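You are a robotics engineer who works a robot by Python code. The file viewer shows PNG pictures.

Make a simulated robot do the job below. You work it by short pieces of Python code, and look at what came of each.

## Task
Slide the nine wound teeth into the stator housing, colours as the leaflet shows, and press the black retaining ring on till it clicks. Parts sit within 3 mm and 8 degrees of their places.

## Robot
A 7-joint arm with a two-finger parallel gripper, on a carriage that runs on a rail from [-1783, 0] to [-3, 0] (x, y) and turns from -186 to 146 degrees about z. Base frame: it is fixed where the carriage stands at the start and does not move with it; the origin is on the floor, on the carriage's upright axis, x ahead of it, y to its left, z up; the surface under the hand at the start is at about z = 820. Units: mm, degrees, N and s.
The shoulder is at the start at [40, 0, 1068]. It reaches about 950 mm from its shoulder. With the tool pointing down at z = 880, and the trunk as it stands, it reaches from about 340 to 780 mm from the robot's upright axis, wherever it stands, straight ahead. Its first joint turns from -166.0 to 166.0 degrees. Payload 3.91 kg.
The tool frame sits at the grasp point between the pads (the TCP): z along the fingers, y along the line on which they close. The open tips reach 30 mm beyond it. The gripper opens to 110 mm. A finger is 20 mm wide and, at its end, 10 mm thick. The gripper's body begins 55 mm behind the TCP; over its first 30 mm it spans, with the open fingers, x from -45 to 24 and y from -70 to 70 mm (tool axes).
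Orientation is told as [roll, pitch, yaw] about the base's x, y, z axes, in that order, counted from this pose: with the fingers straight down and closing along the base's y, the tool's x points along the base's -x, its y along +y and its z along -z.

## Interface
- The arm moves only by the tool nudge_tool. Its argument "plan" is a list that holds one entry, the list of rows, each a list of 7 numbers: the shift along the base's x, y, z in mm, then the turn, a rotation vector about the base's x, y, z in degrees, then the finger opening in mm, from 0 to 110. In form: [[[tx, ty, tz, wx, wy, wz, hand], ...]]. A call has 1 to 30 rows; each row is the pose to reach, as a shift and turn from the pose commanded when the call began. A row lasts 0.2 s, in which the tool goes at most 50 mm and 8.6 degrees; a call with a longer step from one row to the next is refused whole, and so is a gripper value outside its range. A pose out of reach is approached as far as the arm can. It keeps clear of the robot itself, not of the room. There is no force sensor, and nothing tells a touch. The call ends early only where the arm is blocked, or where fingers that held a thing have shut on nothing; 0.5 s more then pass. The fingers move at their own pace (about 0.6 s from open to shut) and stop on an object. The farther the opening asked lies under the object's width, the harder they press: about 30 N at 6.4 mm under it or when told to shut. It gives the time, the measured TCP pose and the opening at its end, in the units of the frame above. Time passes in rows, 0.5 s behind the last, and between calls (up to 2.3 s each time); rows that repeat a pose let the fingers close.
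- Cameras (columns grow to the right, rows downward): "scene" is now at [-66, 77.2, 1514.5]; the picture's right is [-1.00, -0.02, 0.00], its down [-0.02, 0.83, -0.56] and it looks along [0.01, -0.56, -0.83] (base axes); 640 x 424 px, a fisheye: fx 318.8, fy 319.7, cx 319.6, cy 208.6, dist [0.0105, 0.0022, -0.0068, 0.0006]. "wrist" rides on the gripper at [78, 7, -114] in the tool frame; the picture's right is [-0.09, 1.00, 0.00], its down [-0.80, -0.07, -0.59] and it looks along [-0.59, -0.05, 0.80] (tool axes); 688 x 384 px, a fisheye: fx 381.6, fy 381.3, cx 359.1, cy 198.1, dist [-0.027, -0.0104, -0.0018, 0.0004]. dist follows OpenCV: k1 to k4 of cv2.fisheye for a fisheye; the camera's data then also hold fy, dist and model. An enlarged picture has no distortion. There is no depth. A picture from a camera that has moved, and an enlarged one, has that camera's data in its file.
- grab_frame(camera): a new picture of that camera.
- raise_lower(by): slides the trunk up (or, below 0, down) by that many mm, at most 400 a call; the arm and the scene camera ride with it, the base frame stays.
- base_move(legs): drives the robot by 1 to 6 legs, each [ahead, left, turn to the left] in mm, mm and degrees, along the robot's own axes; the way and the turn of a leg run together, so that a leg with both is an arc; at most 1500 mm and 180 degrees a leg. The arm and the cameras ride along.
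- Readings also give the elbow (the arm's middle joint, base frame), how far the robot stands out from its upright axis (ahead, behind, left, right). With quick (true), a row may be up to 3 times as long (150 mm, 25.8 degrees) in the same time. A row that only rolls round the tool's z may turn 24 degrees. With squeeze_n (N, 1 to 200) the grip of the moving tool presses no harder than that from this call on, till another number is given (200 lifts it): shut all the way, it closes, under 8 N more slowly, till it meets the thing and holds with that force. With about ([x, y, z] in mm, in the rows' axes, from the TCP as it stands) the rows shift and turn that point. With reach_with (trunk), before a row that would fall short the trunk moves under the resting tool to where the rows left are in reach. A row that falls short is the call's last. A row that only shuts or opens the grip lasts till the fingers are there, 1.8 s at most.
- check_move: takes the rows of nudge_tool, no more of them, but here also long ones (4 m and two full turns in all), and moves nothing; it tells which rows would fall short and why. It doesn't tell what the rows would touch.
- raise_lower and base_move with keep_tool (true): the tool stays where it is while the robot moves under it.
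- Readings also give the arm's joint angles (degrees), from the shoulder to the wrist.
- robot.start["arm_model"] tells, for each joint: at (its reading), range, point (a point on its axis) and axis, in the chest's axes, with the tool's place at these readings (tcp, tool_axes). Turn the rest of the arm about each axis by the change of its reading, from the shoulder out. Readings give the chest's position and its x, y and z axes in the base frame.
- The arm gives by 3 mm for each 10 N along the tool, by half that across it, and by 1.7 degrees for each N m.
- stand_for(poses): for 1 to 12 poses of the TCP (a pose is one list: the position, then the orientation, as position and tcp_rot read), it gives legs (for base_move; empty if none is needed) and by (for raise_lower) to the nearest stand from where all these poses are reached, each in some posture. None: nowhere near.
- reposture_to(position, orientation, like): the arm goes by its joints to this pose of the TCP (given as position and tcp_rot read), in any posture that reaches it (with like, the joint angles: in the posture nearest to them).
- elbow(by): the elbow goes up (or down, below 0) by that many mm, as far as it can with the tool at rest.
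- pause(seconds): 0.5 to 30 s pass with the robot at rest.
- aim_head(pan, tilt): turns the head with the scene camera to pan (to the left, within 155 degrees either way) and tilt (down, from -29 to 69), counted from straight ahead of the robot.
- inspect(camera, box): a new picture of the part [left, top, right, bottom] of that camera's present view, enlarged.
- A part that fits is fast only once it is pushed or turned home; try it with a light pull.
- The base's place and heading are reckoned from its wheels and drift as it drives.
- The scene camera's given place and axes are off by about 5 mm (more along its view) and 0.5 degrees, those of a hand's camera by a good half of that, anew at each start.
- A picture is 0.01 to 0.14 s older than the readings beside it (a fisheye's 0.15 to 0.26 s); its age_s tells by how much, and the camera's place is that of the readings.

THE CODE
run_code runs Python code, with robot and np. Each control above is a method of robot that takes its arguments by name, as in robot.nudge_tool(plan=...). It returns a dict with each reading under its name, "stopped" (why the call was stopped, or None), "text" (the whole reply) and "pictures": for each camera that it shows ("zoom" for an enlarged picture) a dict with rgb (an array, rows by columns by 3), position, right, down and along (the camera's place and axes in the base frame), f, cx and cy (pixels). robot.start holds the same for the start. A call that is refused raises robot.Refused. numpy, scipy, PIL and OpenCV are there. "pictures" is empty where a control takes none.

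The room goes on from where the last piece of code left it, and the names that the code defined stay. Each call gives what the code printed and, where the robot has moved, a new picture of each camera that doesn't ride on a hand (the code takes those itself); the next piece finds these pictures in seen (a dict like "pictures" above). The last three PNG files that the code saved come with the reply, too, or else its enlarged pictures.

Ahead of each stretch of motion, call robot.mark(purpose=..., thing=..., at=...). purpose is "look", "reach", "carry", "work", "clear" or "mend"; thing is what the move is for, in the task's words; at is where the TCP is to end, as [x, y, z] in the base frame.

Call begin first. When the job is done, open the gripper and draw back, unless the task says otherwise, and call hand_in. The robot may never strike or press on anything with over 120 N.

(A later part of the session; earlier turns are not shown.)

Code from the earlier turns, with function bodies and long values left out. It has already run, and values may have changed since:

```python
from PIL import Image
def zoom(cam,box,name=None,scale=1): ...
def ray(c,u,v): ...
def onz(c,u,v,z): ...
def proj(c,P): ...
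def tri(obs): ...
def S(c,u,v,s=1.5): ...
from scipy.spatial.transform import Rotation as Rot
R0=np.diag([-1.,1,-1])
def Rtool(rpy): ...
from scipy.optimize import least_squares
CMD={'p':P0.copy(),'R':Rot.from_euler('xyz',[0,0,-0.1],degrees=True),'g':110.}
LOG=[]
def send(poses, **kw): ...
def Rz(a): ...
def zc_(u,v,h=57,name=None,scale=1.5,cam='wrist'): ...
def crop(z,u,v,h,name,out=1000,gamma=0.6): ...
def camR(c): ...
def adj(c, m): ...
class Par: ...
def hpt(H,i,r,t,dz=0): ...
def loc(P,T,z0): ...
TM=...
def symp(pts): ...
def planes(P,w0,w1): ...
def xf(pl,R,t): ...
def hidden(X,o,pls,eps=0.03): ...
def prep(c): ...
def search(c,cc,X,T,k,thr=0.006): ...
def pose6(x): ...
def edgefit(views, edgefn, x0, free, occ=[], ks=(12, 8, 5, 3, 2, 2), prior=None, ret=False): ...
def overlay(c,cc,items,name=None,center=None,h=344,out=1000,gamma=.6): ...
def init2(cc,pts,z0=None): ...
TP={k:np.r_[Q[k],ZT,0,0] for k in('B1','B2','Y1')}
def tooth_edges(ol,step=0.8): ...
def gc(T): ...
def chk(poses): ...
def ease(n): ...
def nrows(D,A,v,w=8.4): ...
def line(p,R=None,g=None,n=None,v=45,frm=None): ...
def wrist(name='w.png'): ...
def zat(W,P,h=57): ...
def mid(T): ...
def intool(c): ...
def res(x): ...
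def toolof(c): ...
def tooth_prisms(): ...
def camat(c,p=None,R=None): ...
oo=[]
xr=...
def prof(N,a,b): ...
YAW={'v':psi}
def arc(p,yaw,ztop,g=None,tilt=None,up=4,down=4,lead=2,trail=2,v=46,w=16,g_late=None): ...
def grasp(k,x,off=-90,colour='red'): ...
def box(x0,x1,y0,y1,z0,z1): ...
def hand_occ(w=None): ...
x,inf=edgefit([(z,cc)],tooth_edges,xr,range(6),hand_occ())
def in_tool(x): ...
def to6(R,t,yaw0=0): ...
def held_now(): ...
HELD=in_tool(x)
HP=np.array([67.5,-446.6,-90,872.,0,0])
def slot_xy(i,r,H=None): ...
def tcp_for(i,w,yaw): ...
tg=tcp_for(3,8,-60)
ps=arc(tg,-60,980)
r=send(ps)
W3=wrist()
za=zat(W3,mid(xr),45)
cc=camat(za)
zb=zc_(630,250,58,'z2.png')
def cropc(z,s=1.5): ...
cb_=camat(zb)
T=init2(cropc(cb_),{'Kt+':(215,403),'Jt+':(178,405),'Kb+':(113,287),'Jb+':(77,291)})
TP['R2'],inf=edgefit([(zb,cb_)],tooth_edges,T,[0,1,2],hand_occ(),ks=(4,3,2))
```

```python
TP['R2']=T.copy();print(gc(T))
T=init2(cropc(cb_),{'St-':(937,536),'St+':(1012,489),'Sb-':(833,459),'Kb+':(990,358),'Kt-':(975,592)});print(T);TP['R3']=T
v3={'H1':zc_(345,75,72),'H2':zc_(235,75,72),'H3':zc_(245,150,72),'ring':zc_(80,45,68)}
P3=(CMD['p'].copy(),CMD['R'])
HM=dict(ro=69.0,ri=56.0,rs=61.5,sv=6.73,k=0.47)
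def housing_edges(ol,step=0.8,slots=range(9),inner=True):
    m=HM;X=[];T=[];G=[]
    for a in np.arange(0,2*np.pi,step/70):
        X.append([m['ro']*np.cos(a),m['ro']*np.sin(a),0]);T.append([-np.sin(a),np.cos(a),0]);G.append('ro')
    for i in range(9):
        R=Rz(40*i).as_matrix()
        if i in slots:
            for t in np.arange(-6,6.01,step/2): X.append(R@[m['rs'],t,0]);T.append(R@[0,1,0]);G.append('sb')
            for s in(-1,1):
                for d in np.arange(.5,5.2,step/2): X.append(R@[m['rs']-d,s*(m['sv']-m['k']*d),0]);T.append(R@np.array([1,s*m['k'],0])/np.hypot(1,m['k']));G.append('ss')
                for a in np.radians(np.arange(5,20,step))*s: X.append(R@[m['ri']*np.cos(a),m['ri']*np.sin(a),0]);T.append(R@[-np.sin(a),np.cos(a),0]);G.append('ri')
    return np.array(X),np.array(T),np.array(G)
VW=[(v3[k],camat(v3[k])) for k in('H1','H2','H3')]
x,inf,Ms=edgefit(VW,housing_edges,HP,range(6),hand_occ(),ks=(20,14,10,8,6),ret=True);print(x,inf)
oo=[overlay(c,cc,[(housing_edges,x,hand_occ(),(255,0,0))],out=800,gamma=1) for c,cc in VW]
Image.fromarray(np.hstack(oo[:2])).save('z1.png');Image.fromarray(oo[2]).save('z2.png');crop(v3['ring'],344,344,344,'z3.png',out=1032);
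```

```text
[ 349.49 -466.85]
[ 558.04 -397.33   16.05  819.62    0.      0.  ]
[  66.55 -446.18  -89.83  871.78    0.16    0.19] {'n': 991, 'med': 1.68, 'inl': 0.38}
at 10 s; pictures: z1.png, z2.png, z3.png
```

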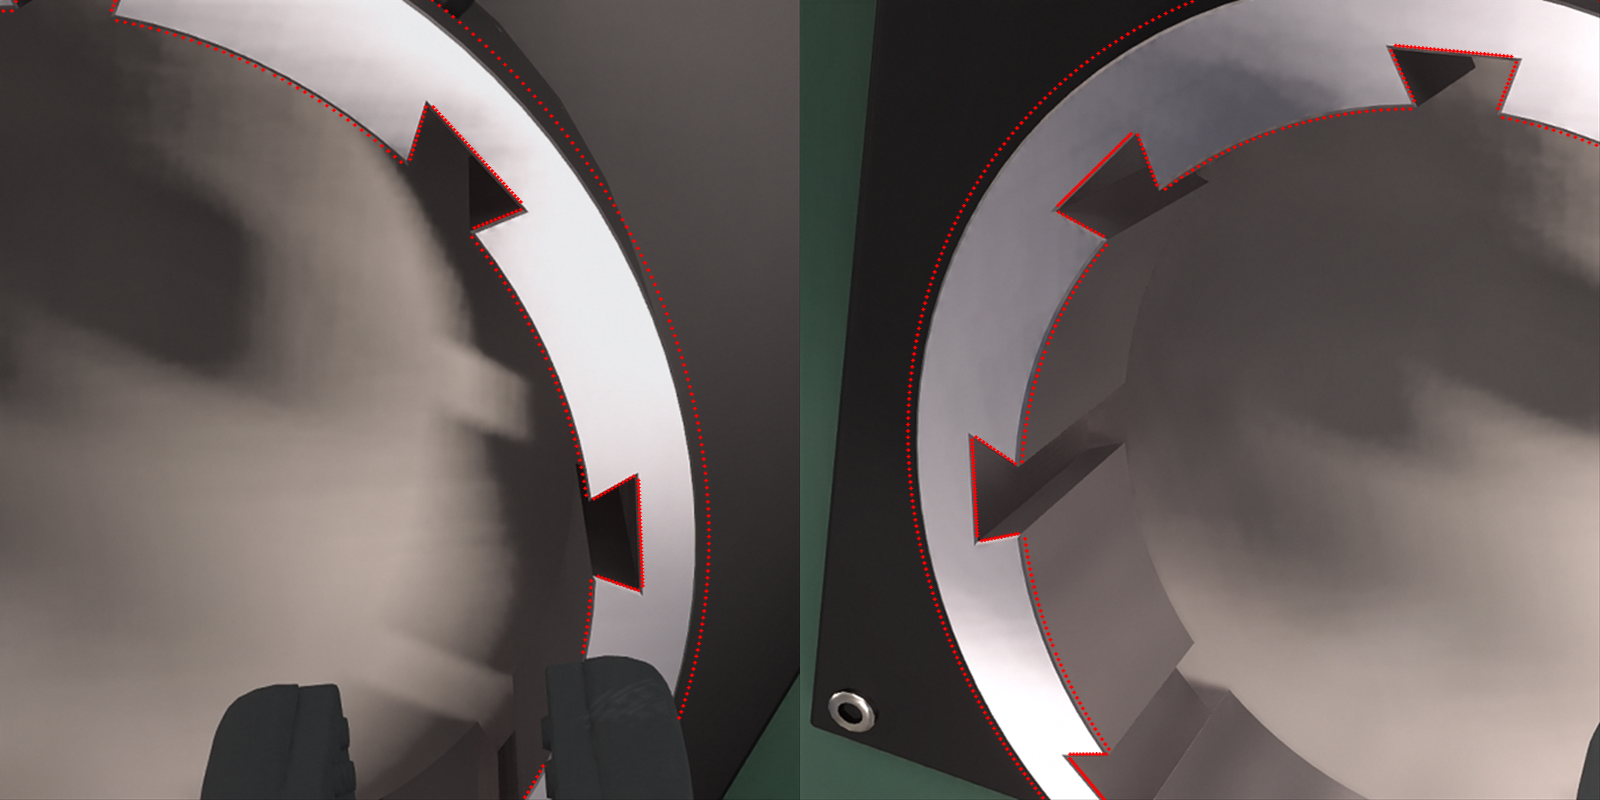

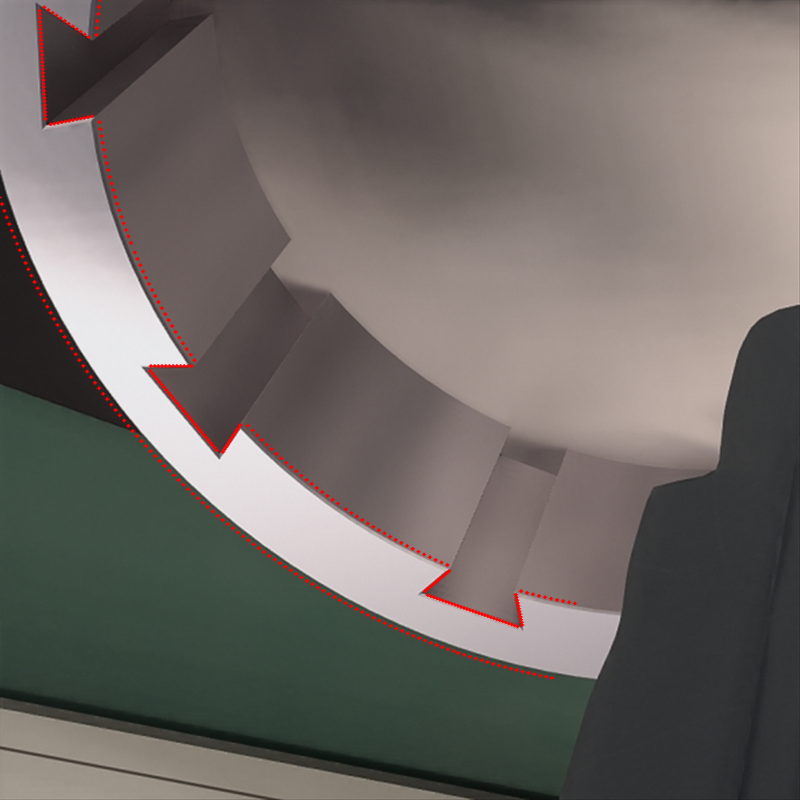

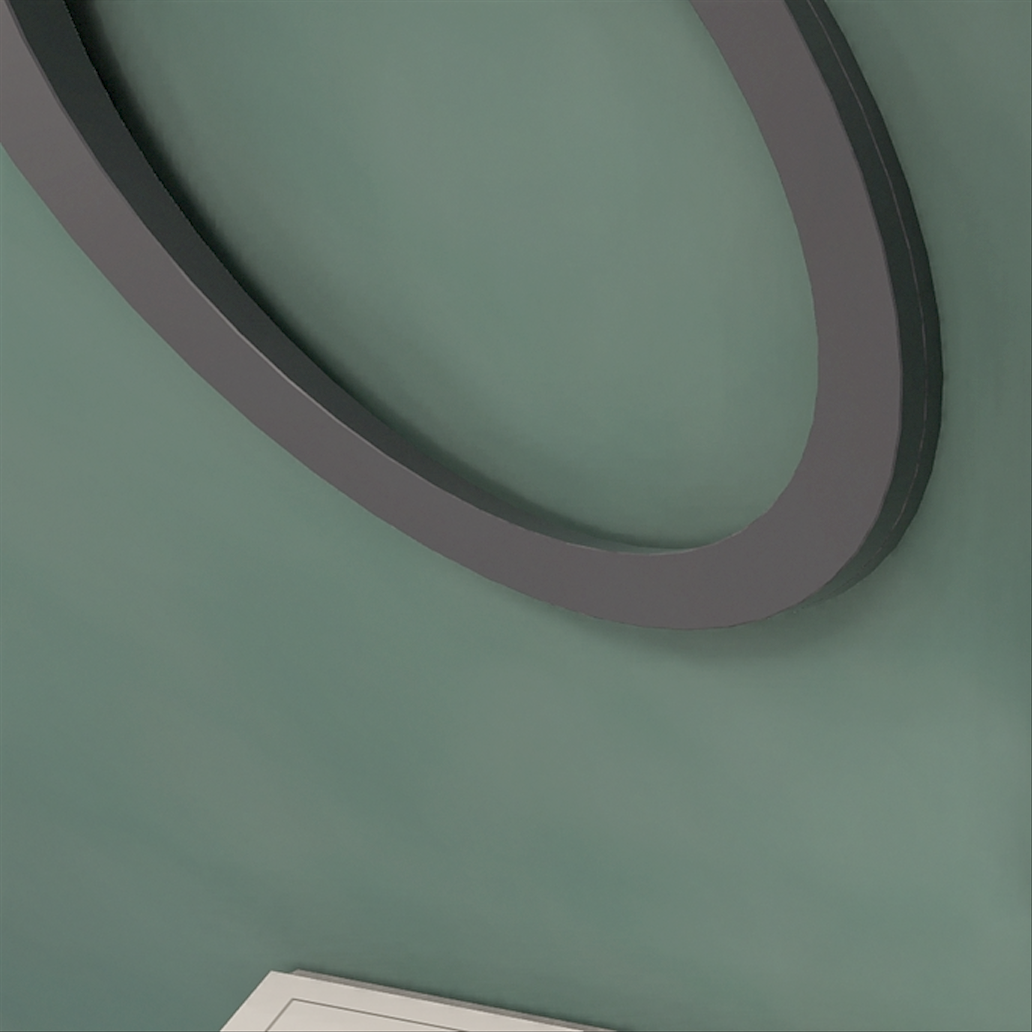

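```python
HM.update(ro=67.6,ri=56.4)
for it in range(4):
    x,inf,Ms=edgefit(VW,housing_edges,x,range(6),hand_occ(),ks=(5,3),ret=True)
    R,t=pose6(x);dd={'ro':[],'ri':[],'sb':[],'ss':[]}
    for cc,X,q,n,w,G,c in Ms:
        for Xi,qi,gi in zip(X,q,G):
            d=R.T@ray(cc,*qi);o=R.T@(cc['position']-t);Pq=o-d*o[2]/d[2]
            if gi in('ro','ri'): dd[gi].append(np.hypot(*Pq[:2]))
            else:
                i=np.round(np.degrees(np.arctan2(Xi[1],Xi[0]))/40);l=Rz(-40*i).apply(Pq)
                dd[gi].append(l[0] if gi=='sb' else (HM['rs']-l[0],abs(l[1])))
    pf=np.polyfit(*np.array(dd['ss']).T,1)
    HM.update(ro=np.median(dd['ro']),ri=np.median(dd['ri']),rs=np.median(dd['sb']),sv=pf[1],k=-pf[0])
    print(x,inf,{k:round(float(v),2) for k,v in HM.items()})
HP=x.copy();HP[4:]=0
c8=crop(dict(VW[2][1]),344,344,344,None,out=800)
for top,bot in(((241,424),(330,291)),((449,569),(510,427)),((191,365),(290,238))):
    A=onz(c8,*top,x[3]);s=least_squares(lambda z:proj(c8,[A[0],A[1],z[0]])[0]-bot,[834]);print('depth',x[3]-s.x,s.fun)
g=gc(TP['R2']);yaw=TP['R2'][2]-90
ps=arc([g[0],g[1],925],yaw,955,g=44,up=3,lead=0,trail=1,down=5);chk(ps)
robot.mark(purpose='mend',thing='red wound tooth',at=[float(g[0]),float(g[1]),889.])
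r=send(ps);YAW['v']=yaw
def find_tooth(k,name='z1.png',spread=3,ya=(0,)):
    W=wrist(None);z=zat(W,mid(TP[k]),62);cc=camat(z);occ=hand_occ()
    c=[edgefit([(z,cc)],tooth_edges,TP[k]+[dx,dy,da,0,0,0],[0,1,2],occ,ks=(20,12,6,3)) for dx in(-spread,0,spread) for dy in(-spread,0,spread) for da in ya]
    x=max(c,key=lambda a:a[1]['n']*a[1]['inl'])[0]
    x,inf=edgefit([(z,cc)],tooth_edges,x,[0,1,2,3],occ,ks=(6,4,3,2,2));print(k,TP[k],'->',x,inf,'cap',gc(x))
    overlay(z,cc,[(tooth_edges,x,occ,(0,255,255))],name,out=700);return x,inf
xr,inf=find_tooth('R2')
```

```text
[  66.51 -446.25  -90.07  871.83   -0.5    -0.  ] {'n': 1140, 'med': 0.6, 'inl': 0.68} {'ro': 67.6, 'ri': 56.45, 'rs': 61.51, 'sv': 6.8, 'k': 0.45}
[  66.49 -446.24  -90.09  872.02   -0.3    -0.03] {'n': 1144, 'med': 0.37, 'inl': 0.82} {'ro': 67.57, 'ri': 56.5, 'rs': 61.48, 'sv': 6.82, 'k': 0.45}
[  66.51 -446.23  -90.14  872.22   -0.18    0.07] {'n': 1143, 'med': 0.16, 'inl': 0.89} {'ro': 67.56, 'ri': 56.5, 'rs': 61.49, 'sv': 6.85, 'k': 0.45}
[  66.51 -446.23  -90.13  872.22   -0.19    0.06] {'n': 1143, 'med': 0.15, 'inl': 0.89} {'ro': 67.55, 'ri': 56.51, 'rs': 61.49, 'sv': 6.87, 'k': 0.45}
depth [37.5] [1.72 1.18]
depth [37.32] [0.91 0.4 ]
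depth [37.54] [-0.21 -0.16]
Traceback (most recent call last):
  File "code23", line 21, in <module>
    ps=arc([g[0],g[1],925],yaw,955,g=44,up=3,lead=0,trail=1,down=5);chk(ps)
  File "code18", line 10, in arc
    z=p0[2]+(ztop-p0[2])*prof(N,0,up)+(p[2]-ztop)*prof(N,N-down,N)
                                                  ~~~~^^^^^^^^^^^^
  File "code18", line 3, in prof
    s=np.zeros(N);s[a:b]=ease(b-a);s[b:]=1;return s
                  ~^^^^^
ValueError: could not broadcast input array from shape (5,) into shape (1,)
at 10 s; pictures: none, as the robot has not moved
```

```python
def arc(p,yaw,ztop,g=None,tilt=None,up=4,down=4,lead=2,trail=2,v=46,w=16):
    p0=CMD['p'];p=np.array(p,float);y0=YAW['v'];g=CMD['g'] if g is None else g
    t0=(CMD['R']*Rz(y0).inv()).as_rotvec();t1=np.zeros(3) if tilt is None else tilt
    for n in range(max(3,max(up,down)-lead-trail),40):
        N=n+lead+trail;s=prof(N,lead,lead+n)
        z=p0[2]+(ztop-p0[2])*prof(N,0,up)+(p[2]-ztop)*prof(N,N-down,N)
        P=np.c_[p0[None,:2]+(p-p0)[None,:2]*s[:,None],z];Y=y0+(yaw-y0)*s
        if np.linalg.norm(np.diff(np.vstack([p0,P]),axis=0),axis=1).max()<=v and np.abs(np.diff(np.r_[y0,Y])).max()<=w: break
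    return [(P[i],Rot.from_rotvec(t0+(t1-t0)*s[i])*Rz(Y[i]),g) for i in range(N)]
ps=arc([g[0],g[1],925],yaw,952,g=44,up=3,lead=0,trail=1,down=5);chk(ps)
robot.mark(purpose='mend',thing='red wound tooth',at=[float(g[0]),float(g[1]),889.])
r=send(ps);YAW['v']=yaw
def find_tooth(k,name='z1.png',spread=3,ya=(0,)):
    W=wrist(None);z=zat(W,mid(TP[k]),62);cc=camat(z);occ=hand_occ();c=[]
    for dx in(-spread,0,spread):
        for dy in(-spread,0,spread):
            for da in ya:
                try: c.append(edgefit([(z,cc)],tooth_edges,TP[k]+[dx,dy,da,0,0,0],[0,1,2],occ,ks=(20,12,6,3)))
                except ValueError: pass
    x=max(c,key=lambda a:a[1]['n']*a[1]['inl'])[0]
    x,inf=edgefit([(z,cc)],tooth_edges,x,[0,1,2,3],occ,ks=(6,4,3,2,2));print(k,TP[k],'->',x,inf,'cap',gc(x))
    overlay(z,cc,[(tooth_edges,x,occ,(0,255,255))],name,out=700);return x,inf
xr,inf=find_tooth('R2')
```

```text
every row is in reach
rows 9 cmd [ 349.49 -466.85  925.  ] [  0.     0.   -79.32] | got [349.9, -465.0, 925.0] [0.0, 0.1, -79.3] g 43.3 j [35.8, 42.1, -29.5, 93.3, 25.0, 51.4, 4.4] stopped None t 12.3
R2 [ 370.14 -462.95   10.68  819.62    0.      0.  ] -> [ 370.67 -463.46   11.63  819.99    0.      0.  ] {'n': 554, 'med': 0.53, 'inl': 0.81} cap [ 350.09 -467.7 ]
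at 12 s; pictures: scene, z1.png
```

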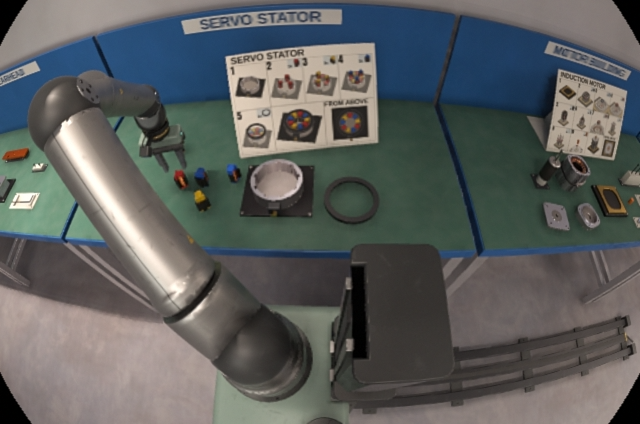

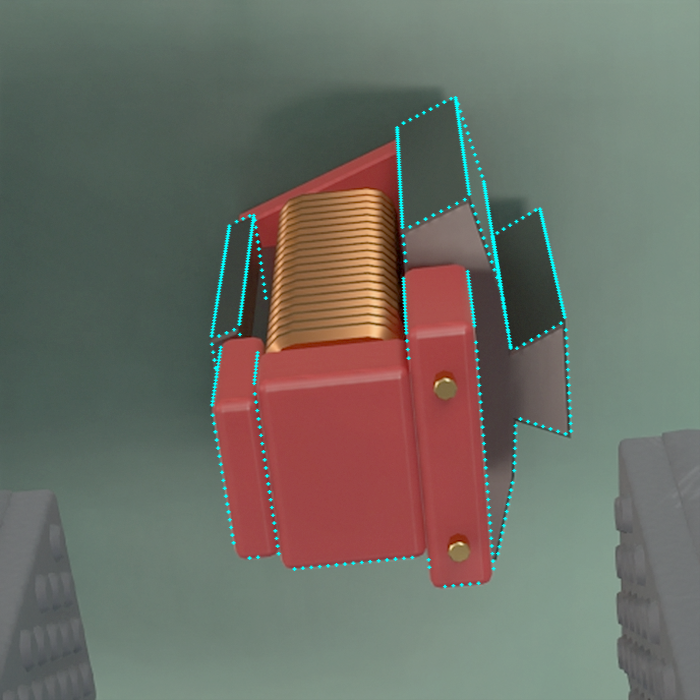

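```python
GW=39.5
def grasp(k,x,off=-90,colour='red',purpose='reach',**kw):
    g=gc(x);yaw=x[2]+off;yaw+=360*np.round((YAW['v']-yaw)/360)
    tg=np.r_[g,x[3]+GW+30]
    robot.mark(purpose=purpose,thing=colour+' wound tooth',at=list(map(float,tg)))
    ps=line(tg,Rz(yaw),v=20);ps+=[(tg,Rz(yaw),CMD['g']),(tg,Rz(yaw),0)]
    r=send(ps,**kw);YAW['v']=yaw;return r
def see_held(x0,name='z1.png'):
    global HELD
    W=wrist(None);z=zat(W,mid(x0),70);cc=camat(z)
    x,inf=edgefit([(z,cc)],tooth_edges,x0,range(6),hand_occ());HELD=in_tool(x);print('held',x,inf,'in tool',HELD[1])
    overlay(z,cc,[(tooth_edges,x,hand_occ(),(0,255,255))],name,out=700);return x,inf
r=grasp('R2',xr,purpose='mend',squeeze_n=200)
x,inf=see_held(xr)
robot.mark(purpose='carry',thing='red wound tooth',at=list(map(float,tcp_for(3,-37.6,-60))))
r=send(line(CMD['p']+[0,0,12],n=3))
x,inf=see_held(held_now(),'z2.png')
```

```text
rows 4 cmd [ 350.09 -467.7   889.49] [  0.     0.   -78.37] | got [349.8, -465.8, 889.8] [-0.1, 0.2, -78.3] g 23.6 j [37.0, 45.2, -27.7, 93.6, 26.4, 48.0, 2.7] stopped None t 13.6
held [ 370.8  -463.57   11.9   819.05   -0.14   -0.39] {'n': 391, 'med': 0.42, 'inl': 0.87} in tool [-0.13 21.11 70.44]
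rows 3 cmd [ 350.09 -467.7   901.49] [  0.     0.   -78.37] | got [349.8, -467.4, 902.7] [0.0, 0.2, -78.3] g 23.6 j [36.8, 44.1, -28.2, 93.5, 25.8, 49.1, 3.0] stopped None t 14.5
held [ 371.02 -463.46   11.94  831.28   -0.15   -0.42] {'n': 393, 'med': 0.44, 'inl': 0.85} in tool [-0.07 21.35 70.21]
at 15 s; pictures: scene, z1.png, z2.png
```

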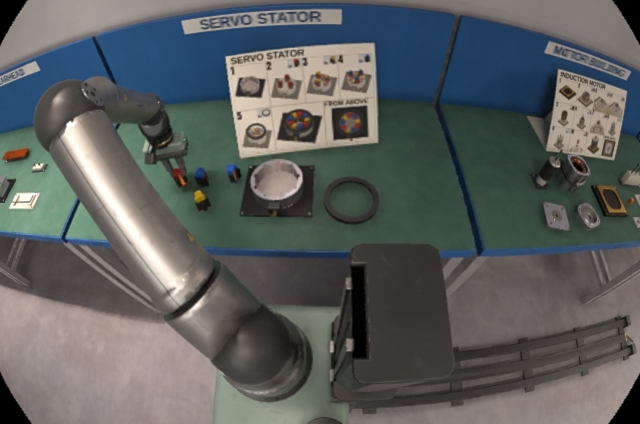

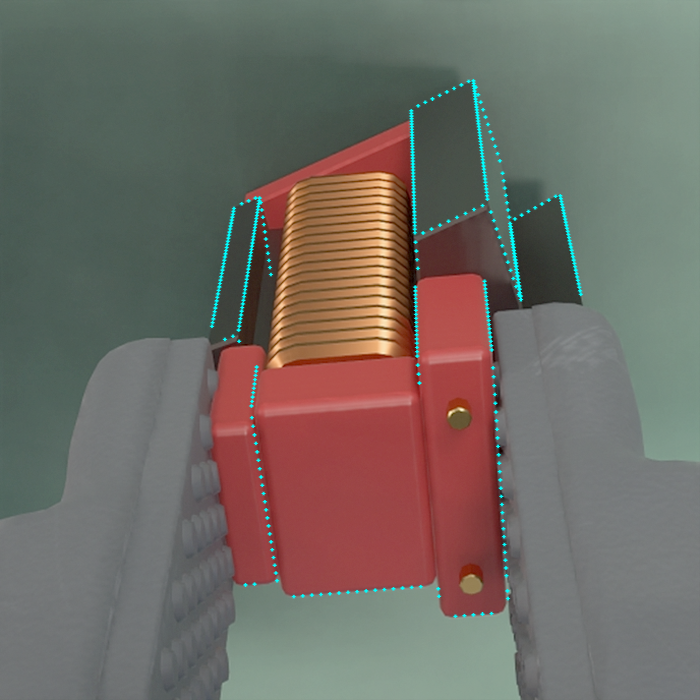

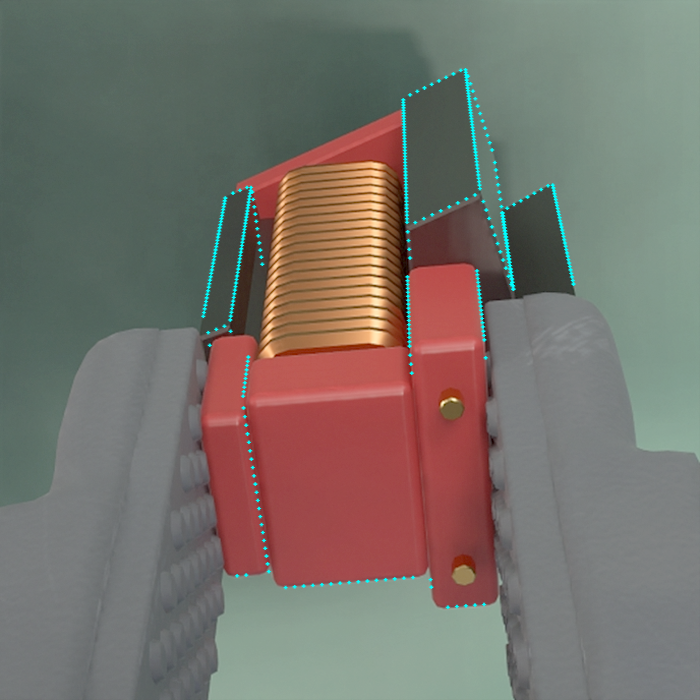

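```python
def zat(W,P,h=57):
    u,v=proj(camat(W),P)[0];return zc_(u,v,h)
x,inf=see_held(held_now(),None)
assert abs(HELD[1][2]-70.3)<.6
SEATED=[]
def seat_pose(i,H=None):
    H=HP if H is None else H;xy=slot_xy(i,61.0,H);return np.array([xy[0],xy[1],H[2]+40*i,H[3]-37.6,0,0])
def tooth_occ(x):
    R,t=pose6(x);return [xf(planes(P,a,b),R,t) for n,P,a,b,r in tooth_prisms()]
def measure(i,name='z1.png',show=True):
    global HELD,HV,XV
    W=wrist(None);x0=held_now();z=zat(W,mid(x0)+[0,0,-6],72);cc=camat(z);ho=hand_occ()
    so=sum([tooth_occ(seat_pose(j)) for j in SEATED],[])
    def te(ol):
        X,T,G=tooth_edges(ol);k=(X[:,2]+x0[3]>HP[3]+1.5)|(G=='shoe');return X[k],T[k],G[k]
    x,inf=edgefit([(z,cc)],te,x0,range(6),ho+so,ks=(8,5,3,2,2));HELD=in_tool(x)
    vw=[(z,cc)]
    for j in(i+1.6,i+3.8,i-2.6):
        u,v=proj(camat(W),np.r_[slot_xy(j,52),HP[3]])[0];c=zc_(u,np.clip(v,70,170),70);vw.append((c,camat(c)))
    occ=ho+so+tooth_occ(x);he=lambda ol:housing_edges(ol,slots=[j for j in range(9) if j not in SEATED])
    H,hi=edgefit(vw,he,HP,[0,1,2,3],occ,ks=(20,12,8,5))
    H,hi=edgefit(vw,he,H,range(6),occ,ks=(4,3,2,2))
    RH,tH=pose6(H);RS=RH@Rz(40*i).as_matrix();R,t=pose6(x)
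    l=RS.T@(R@[0,0,TM['b']]+t-tH)-[61.0,0,0];w=Rot.from_matrix(RS.T@R).as_rotvec(degrees=True)
    print('tooth',inf,'in tool',HELD[1],'| housing',H,hi)
    print('dovetail foot vs slot (radial, tangential, height)',l,'turn (u,v,z)',w)
    HV,XV=H,x
    if show: overlay(z,cc,[(te,x,ho+so,(0,255,255)),(he,H,occ,(255,0,255))],name,out=900,gamma=.7)
    return l,w,RS
tg=tcp_for(3,4,-60)
ps=arc(tg,-60,975)
r=send(ps);YAW['v']=-60
if r['grip_width']>20 and not r['stopped']: l,w,RS=measure(3)
else: wrist()
```

```text
held [ 370.99 -463.48   11.92  831.23   -0.15   -0.41] {'n': 385, 'med': 0.43, 'inl': 0.86} in tool [-0.08 21.32 70.26]
rows 12 cmd [ 100.91 -426.45  946.48] [  0.   0. -60.] | got [98.7, -424.6, 946.6] [0.0, 0.1, -59.9] g 23.6 j [56.6, 24.1, -30.0, 119.9, 18.5, 40.4, -38.8] stopped None t 17.3
tooth {'n': 394, 'med': 0.39, 'inl': 0.83} in tool [-0.12 21.32 70.32] | housing [  68.84 -447.95  -89.92  872.26   -0.03   -0.01] {'n': 979, 'med': 0.17, 'inl': 0.93}
dovetail foot vs slot (radial, tangential, height) [-1.19  2.4   8.23] turn (u,v,z) [-0.23 -0.44  0.29]
at 17 s; pictures: scene, z1.png
```

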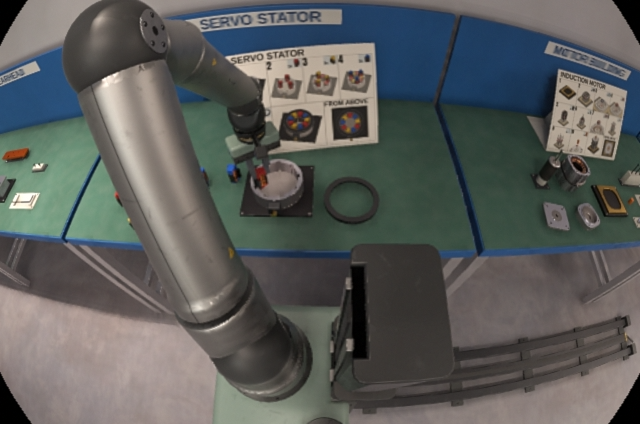

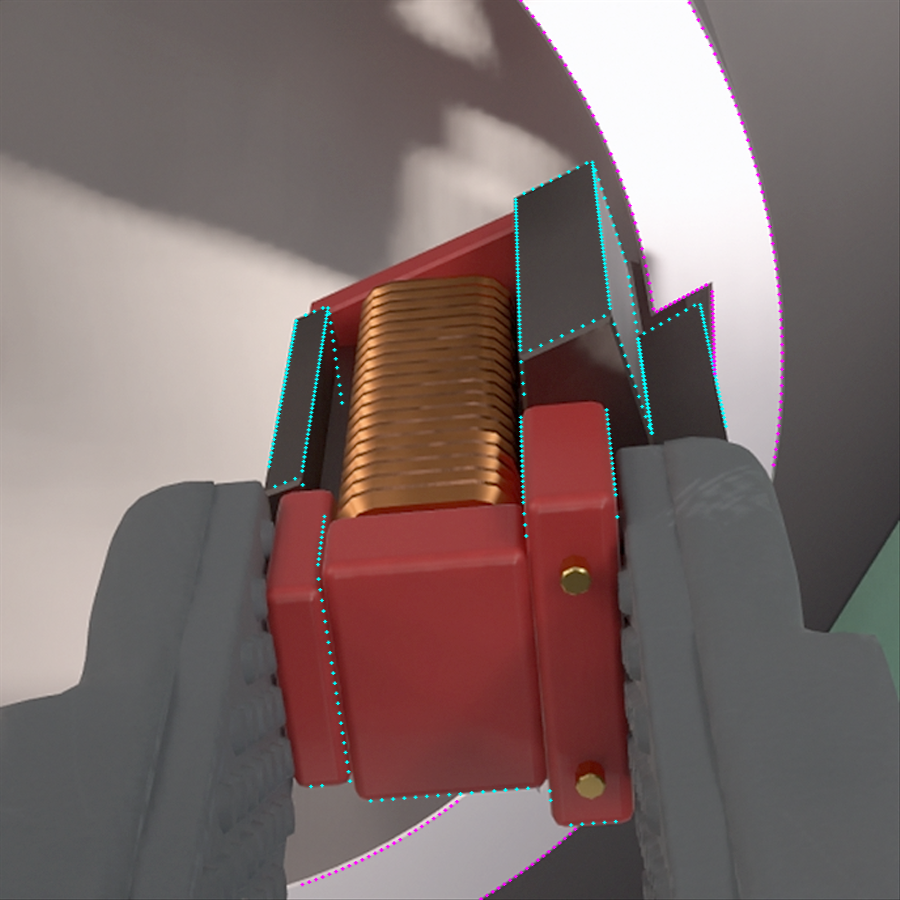

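```python
l,w,RS=measure(3,show=False)
a,b=toolof(wrist(None));print(a,b.as_euler('xyz',degrees=True))
AM=robot.start['arm_model']
def fk(r):
    R=np.eye(3);t=np.zeros(3)
    for q,q0,p,ax in zip(r['joint angles'],AM['at'],AM['point'],AM['axis']):
        ax=np.array(ax)/np.linalg.norm(ax);Ri=Rot.from_rotvec(ax*(q-q0),degrees=True).as_matrix();ti=np.array(p)-Ri@p
        t=R@ti+t;R=R@Ri
    return np.array(r['chest axes']).T@(R@AM['tcp']+t)+r['chest position']
for p_,R_,rr in LOG: print(p_,'read-cmd',np.array(rr['position'])-p_,'fk-cmd',fk(rr)-p_,rr['chest position'],rr['robot x, y, heading'])
```

```text
tooth {'n': 392, 'med': 0.4, 'inl': 0.83} in tool [-0.12 21.33 70.33] | housing [  68.84 -447.95  -89.92  872.26   -0.03   -0.01] {'n': 983, 'med': 0.16, 'inl': 0.92}
dovetail foot vs slot (radial, tangential, height) [-1.19  2.4   8.23] turn (u,v,z) [-0.22 -0.45  0.29]
[  98.99 -425.17  945.5 ] [ -0.05   0.08 -59.91]
[ 205. -440. 1100.] read-cmd [ 0.1  2.2 -1.3] fk-cmd [ 2.38  0.87 -3.09] [2.0, 0.0, 1066.5] [-1.5, 0.4, -0.1]
[ 456.36 -484.81  945.  ] read-cmd [-1.76  1.01  0.8 ] fk-cmd [ 1.1   0.21 -1.21] [1.9, 0.1, 1066.5] [-1.5, 0.4, -0.1]
[ 448.9  -485.51  889.9 ] read-cmd [-0.8   1.41  1.2 ] fk-cmd [ 0.99  0.07 -1.35] [1.9, 0.0, 1066.5] [-1.5, 0.4, -0.1]
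[ 102.86 -427.52  950.3 ] read-cmd [ 0.14  0.32 -0.9 ] fk-cmd [ 2.37 -0.22 -2.07] [1.9, -0.1, 1066.4] [-1.5, 0.4, -0.1]
[ 349.49 -466.85  925.  ] read-cmd [0.41 1.85 0.  ] fk-cmd [ 2.1   1.09 -2.07] [1.8, 0.0, 1066.4] [-1.5, 0.4, -0.1]
[ 350.09 -467.7   889.49] read-cmd [-0.29  1.9   0.31] fk-cmd [ 2.71  1.23 -0.68] [1.9, 0.0, 1066.4] [-1.5, 0.4, -0.1]
[ 350.09 -467.7   901.49] read-cmd [-0.29  0.3   1.21] fk-cmd [ 1.44  0.44 -0.91] [1.9, 0.0, 1066.4] [-1.5, 0.4, -0.1]
[ 100.91 -426.45  946.48] read-cmd [-2.21  1.85  0.12] fk-cmd [ 0.22  1.94 -2.58] [1.9, -0.1, 1066.4] [-1.5, 0.4, -0.1]
at 17 s; pictures: 079_zoom.png, 080_zoom.png, 081_zoom.png
```

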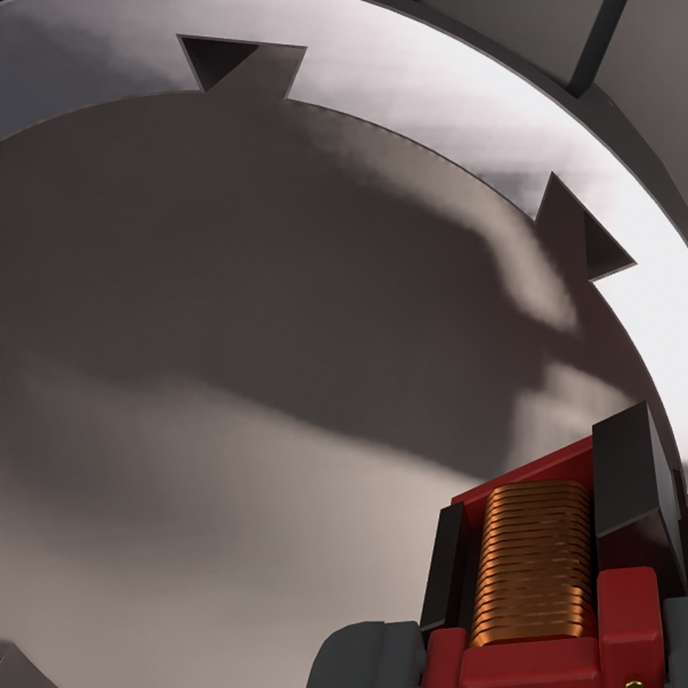

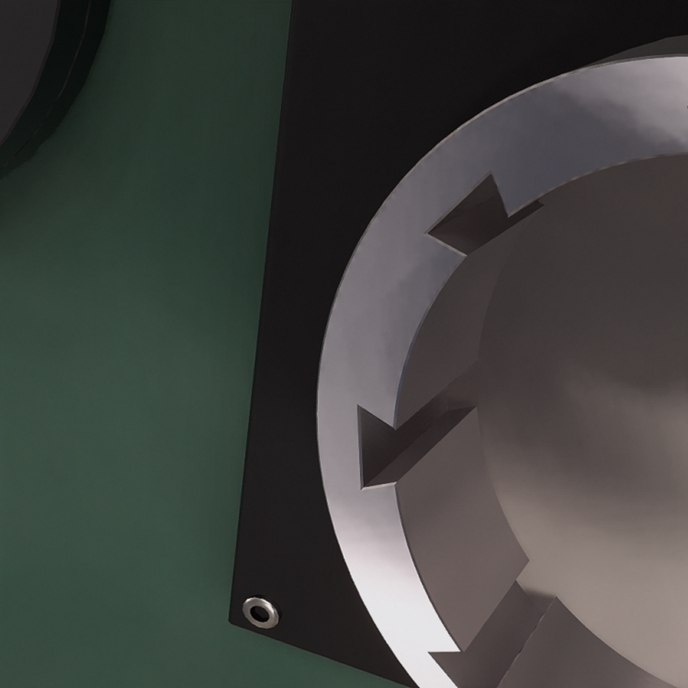

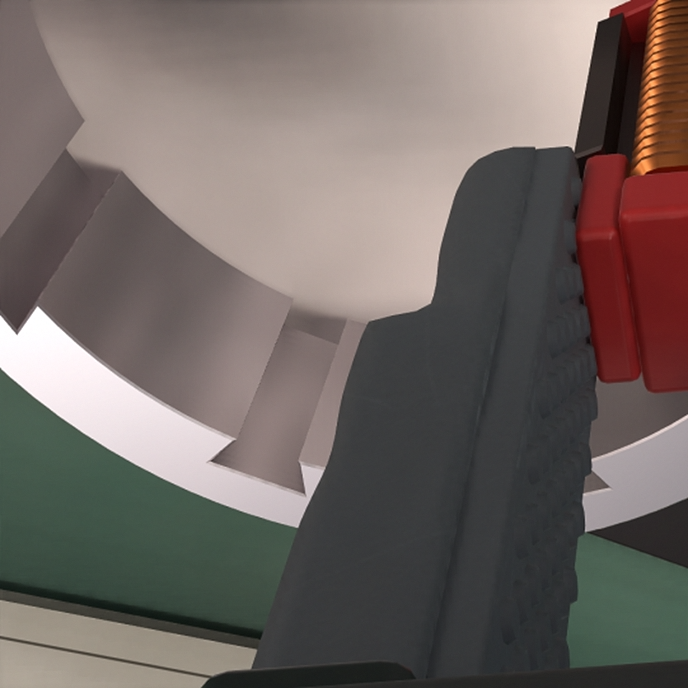

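```python
def align(l,w,RS,h,n=3,gain=1.0,yawfix=True):
    dy=-w[2] if (yawfix and abs(w[2])>.25) else 0
    R,t=pose6(XV);pv=R@[0,0,TM['b']]+t
    d=RS@np.array([-l[0]*gain,-l[1]*gain,0]);d[2]=h-l[2]
    p=pv+d+Rz(dy).apply(CMD['p']-pv);YAW['v']+=dy
    s=np.minimum(1,ease(n)*1.3);sz=ease(n)
    return [(CMD['p']+(p-CMD['p'])*[a,a,b],Rz(dy*a)*CMD['R'],CMD['g']) for a,b in zip(s,sz)]
r=send(align(l,w,RS,2.0));l,w,RS=measure(3)
```

```text
rows 3 cmd [ 103.08 -427.83  940.25] [  0.     0.   -60.29] | got [99.9, -427.1, 941.0] [0.0, 0.0, -60.3] g 23.6 j [56.7, 25.1, -29.6, 119.6, 19.1, 39.9, -38.5] stopped None t 18.1
tooth {'n': 395, 'med': 0.38, 'inl': 0.82} in tool [-0.12 21.32 70.32] | housing [  67.53 -446.56  -90.03  871.97    0.02    0.02] {'n': 935, 'med': 0.18, 'inl': 0.94}
dovetail foot vs slot (radial, tangential, height) [ 0.44 -1.73  2.24] turn (u,v,z) [-0.24 -0.39  0.11]
at 18 s; pictures: scene, z1.png
```

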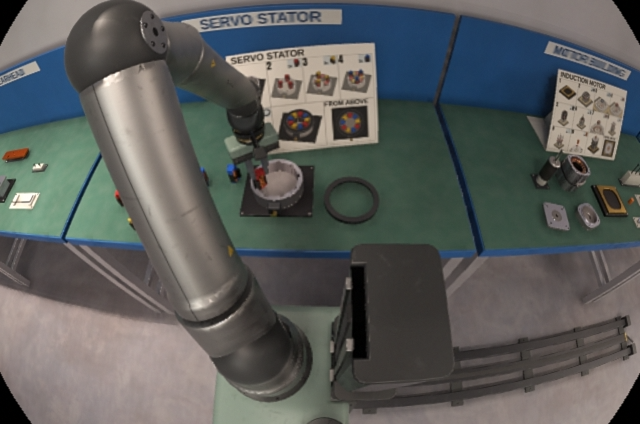

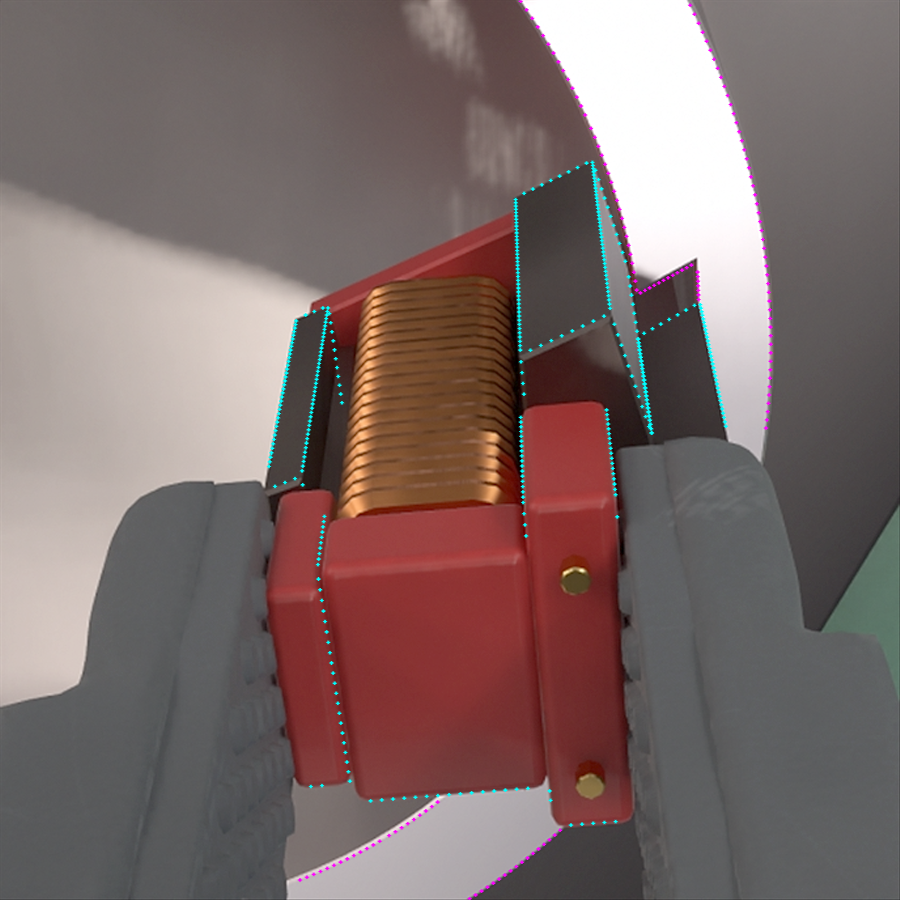

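```python
a,b=toolof(wrist(None));print(a,b.as_euler('xyz',degrees=True))
r=robot.pause(seconds=0.5);print(r['clock'],r['position'],r['joint angles'])
l,w,RS=measure(3)
a,b=toolof(wrist(None));print(a,b.as_euler('xyz',degrees=True))
```

```text
[ 101.92 -426.04  940.22] [ -0.03   0.13 -60.43]
18.6 [99.9, -427.1, 941.2] [56.6, 25.0, -29.7, 119.6, 19.1, 39.9, -38.5]
tooth {'n': 396, 'med': 0.41, 'inl': 0.81} in tool [-0.12 21.32 70.3 ] | housing [  67.8  -446.97  -90.02  872.26   -0.03    0.03] {'n': 934, 'med': 0.17, 'inl': 0.94}
dovetail foot vs slot (radial, tangential, height) [ 0.41 -1.25  2.01] turn (u,v,z) [-0.28 -0.43  0.09]
[ 101.93 -426.04  940.32] [ -0.02   0.13 -60.44]
at 19 s; pictures: scene, z1.png
```

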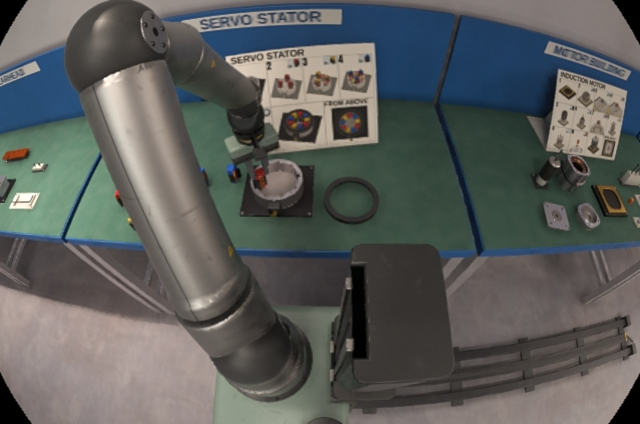

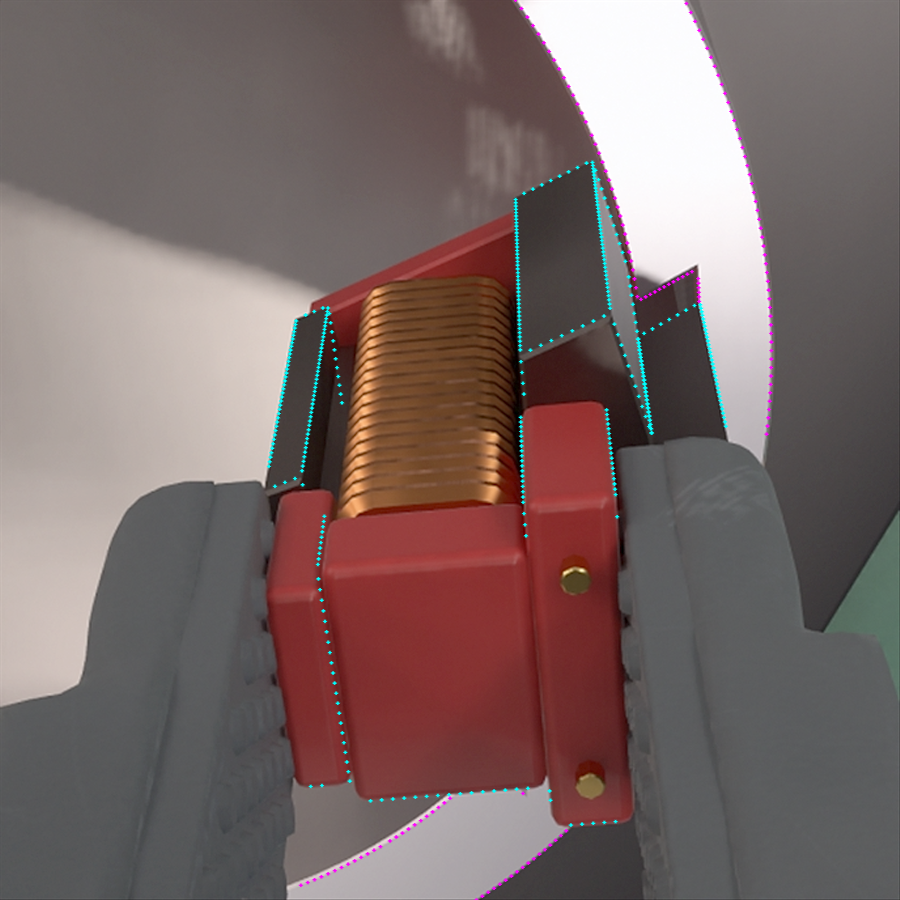

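```python
def align(l,w,RS,h,n=4,nl=2,yawfix=True,hold=2):
    dy=-w[2] if (yawfix and abs(w[2])>.3) else 0
    R,t=pose6(XV);pv=R@[0,0,TM['b']]+t
    d=RS@np.array([-l[0],-l[1],0]);d[2]=h-l[2]
    p=pv+d+Rz(dy).apply(CMD['p']-pv);YAW['v']+=dy
    s=prof(n,0,nl);sz=prof(n,1,n) if h<0 else ease(n)
    ps=[(CMD['p']+(p-CMD['p'])*[a,a,b],Rz(dy*a)*CMD['R'],CMD['g']) for a,b in zip(s,sz)]
    return ps+[ps[-1]]*hold
r=send(align(l,w,RS,-3.0,n=5));l,w,RS=measure(3)
```

```text
rows 7 cmd [ 102.1  -426.95  935.24] [  0.     0.   -60.29] | got [101.6, -426.0, 935.3] [0.0, 0.0, -60.3] g 23.6 j [55.7, 25.9, -30.9, 119.9, 20.7, 39.4, -39.9] stopped None t 20.1
tooth {'n': 338, 'med': 0.43, 'inl': 0.8} in tool [-0.1  21.32 70.25] | housing [  67.37 -446.88  -89.74  872.65    0.02   -0.01] {'n': 939, 'med': 0.19, 'inl': 0.9}
dovetail foot vs slot (radial, tangential, height) [ 0.32 -0.57 -3.36] turn (u,v,z) [-0.16 -0.4  -0.2 ]
at 20 s; pictures: scene, z1.png
```

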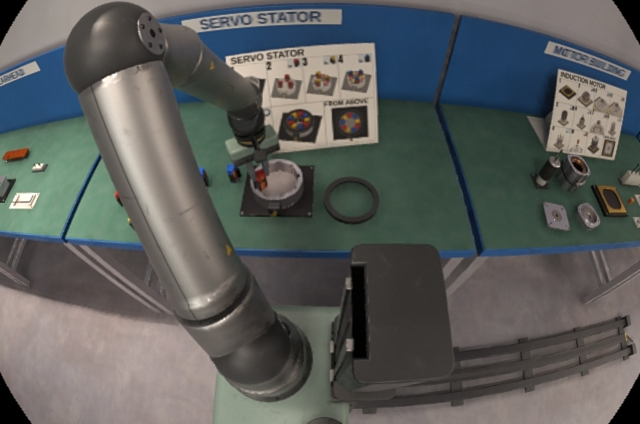

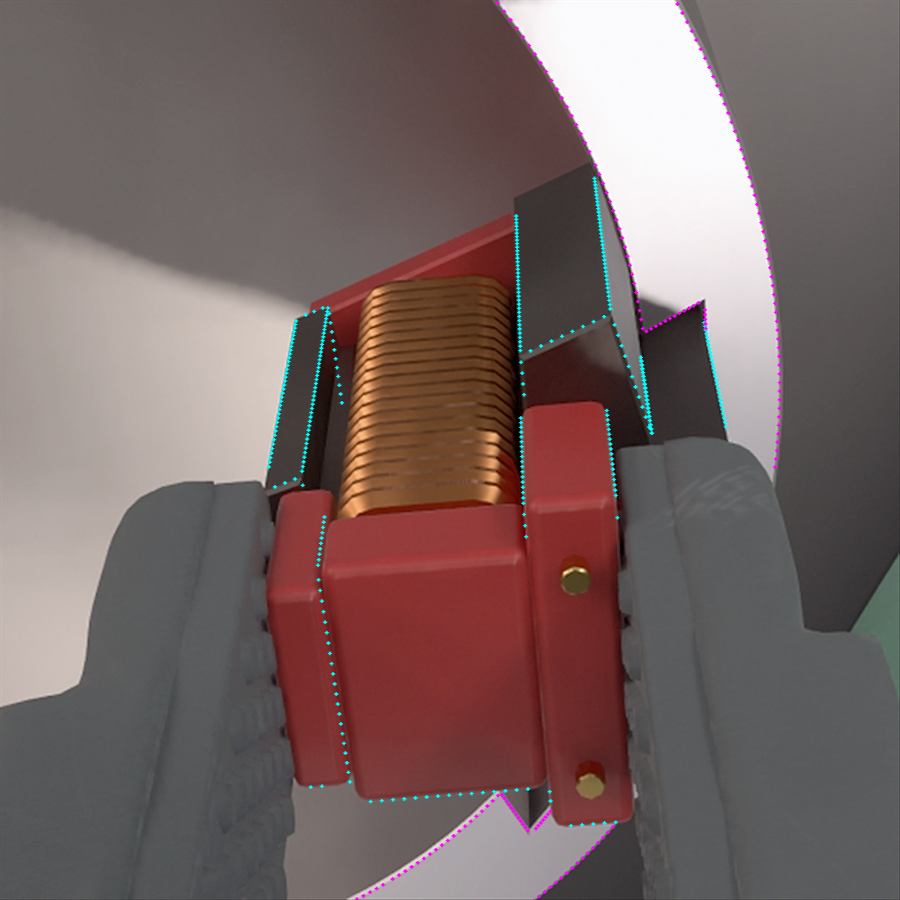

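```python
def slide(l,w,RS,colour,h=-34.6):
    ps=align(l,w,RS,h,n=6,nl=3,yawfix=False,hold=1)
    z0=CMD['p'][2];z1=ps[-1][0][2]
    ps=[(np.r_[p[:2],z0+(z1-z0)*s],R,g) for (p,R,g),s in zip(ps,np.r_[ease(6),1])]
    robot.mark(purpose='work',thing=colour+' wound tooth',at=list(map(float,ps[-1][0])))
    return send(ps)
r=slide(l,w,RS,'red');l,w,RS=measure(3)
```

```text
rows 7 cmd [ 101.54 -426.62  904.  ] [  0.     0.   -60.29] | got [100.3, -426.5, 904.9] [0.0, 0.0, -60.3] g 23.6 j [58.0, 29.3, -28.3, 120.7, 23.7, 35.4, -42.5] stopped None t 21.6
tooth {'n': 179, 'med': 0.47, 'inl': 0.93} in tool [-0.43 21.22 70.58] | housing [  67.23 -446.6   -89.7   870.92   -0.15    0.02] {'n': 786, 'med': 0.18, 'inl': 0.91}
dovetail foot vs slot (radial, tangential, height) [ -0.05  -0.73 -33.07] turn (u,v,z) [-0.45 -0.48 -0.56]
at 22 s; pictures: scene, z1.png
```

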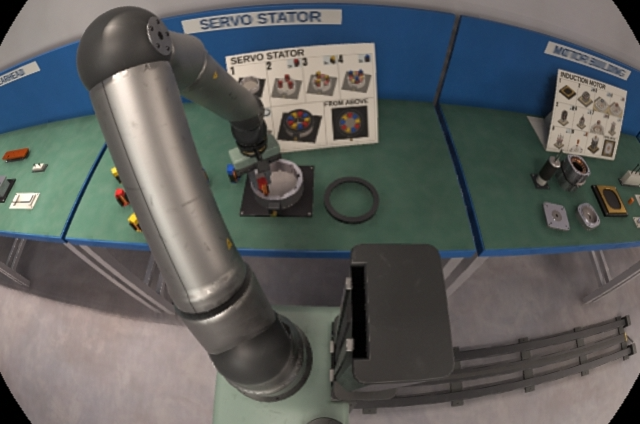

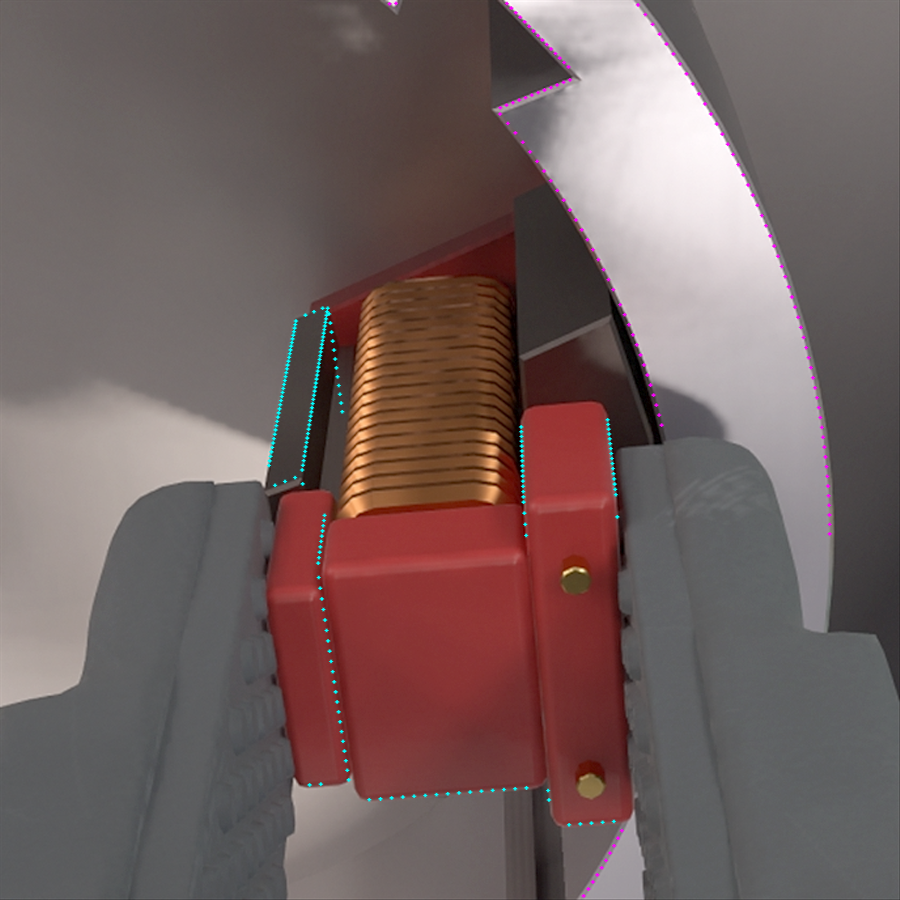

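```python
HP=np.array([67.4,-446.8,-89.95,872.3,0,0])
def chk_seq(seq):
    ps=[];y=YAW['v'];p=CMD['p']
    for q,yy in seq:
        n=max(1,int(abs(yy-y)//60)+1)
        for s in np.arange(1,n+1)/n: ps.append((p+(np.array(q)-p)*s,Rz(y+(yy-y)*s),40))
        p=np.array(q,float);y=yy
    chk(ps)
def plan_seq(L):
    seq=[(CMD['p']+[0,0,50],YAW['v'])]
    for k,i,y0,y1 in L:
        g=gc(TP[k]);s=slot_xy(i,40)
        seq+=[(np.r_[g,925],y0),(np.r_[g,889],y0),(np.r_[g,970],y0),(np.r_[s,975],y1),(np.r_[s,904],y1)]
    chk_seq(seq)
for k in TP: print(k,TP[k],gc(TP[k]))
plan_seq([('R1',0,-124,-180),('R3',6,-74,60)])
plan_seq([('Y3',1,-151,-140)])
```

```text
B1 [ 196.42 -504.28  -95.95  819.62    0.      0.  ] [ 198.6  -483.38]
B2 [ 290.5  -452.69   82.43  819.62    0.      0.  ] [ 287.74 -473.51]
Y1 [ 259.75 -375.43  122.81  819.62    0.      0.  ] [ 271.14 -393.08]
R1 [ 425.08 -617.74  -34.11  819.62    0.      0.  ] [ 407.68 -605.96]
R2 [ 370.14 -462.95   10.68  819.62    0.      0.  ] [ 349.49 -466.85]
B3 [ 437.67 -412.89  -95.75  819.62    0.      0.  ] [ 439.78 -391.98]
Y2 [ 466.68 -325.68  -29.27  819.62    0.      0.  ] [ 448.35 -315.4 ]
Y3 [ 604.31 -505.15  -61.1   819.62    0.      0.  ] [ 594.15 -486.76]
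R3 [ 558.04 -397.33   16.05  819.62    0.      0.  ] [ 537.85 -403.14]
every row is in reach
every row is in reach
at 22 s; pictures: scene
```

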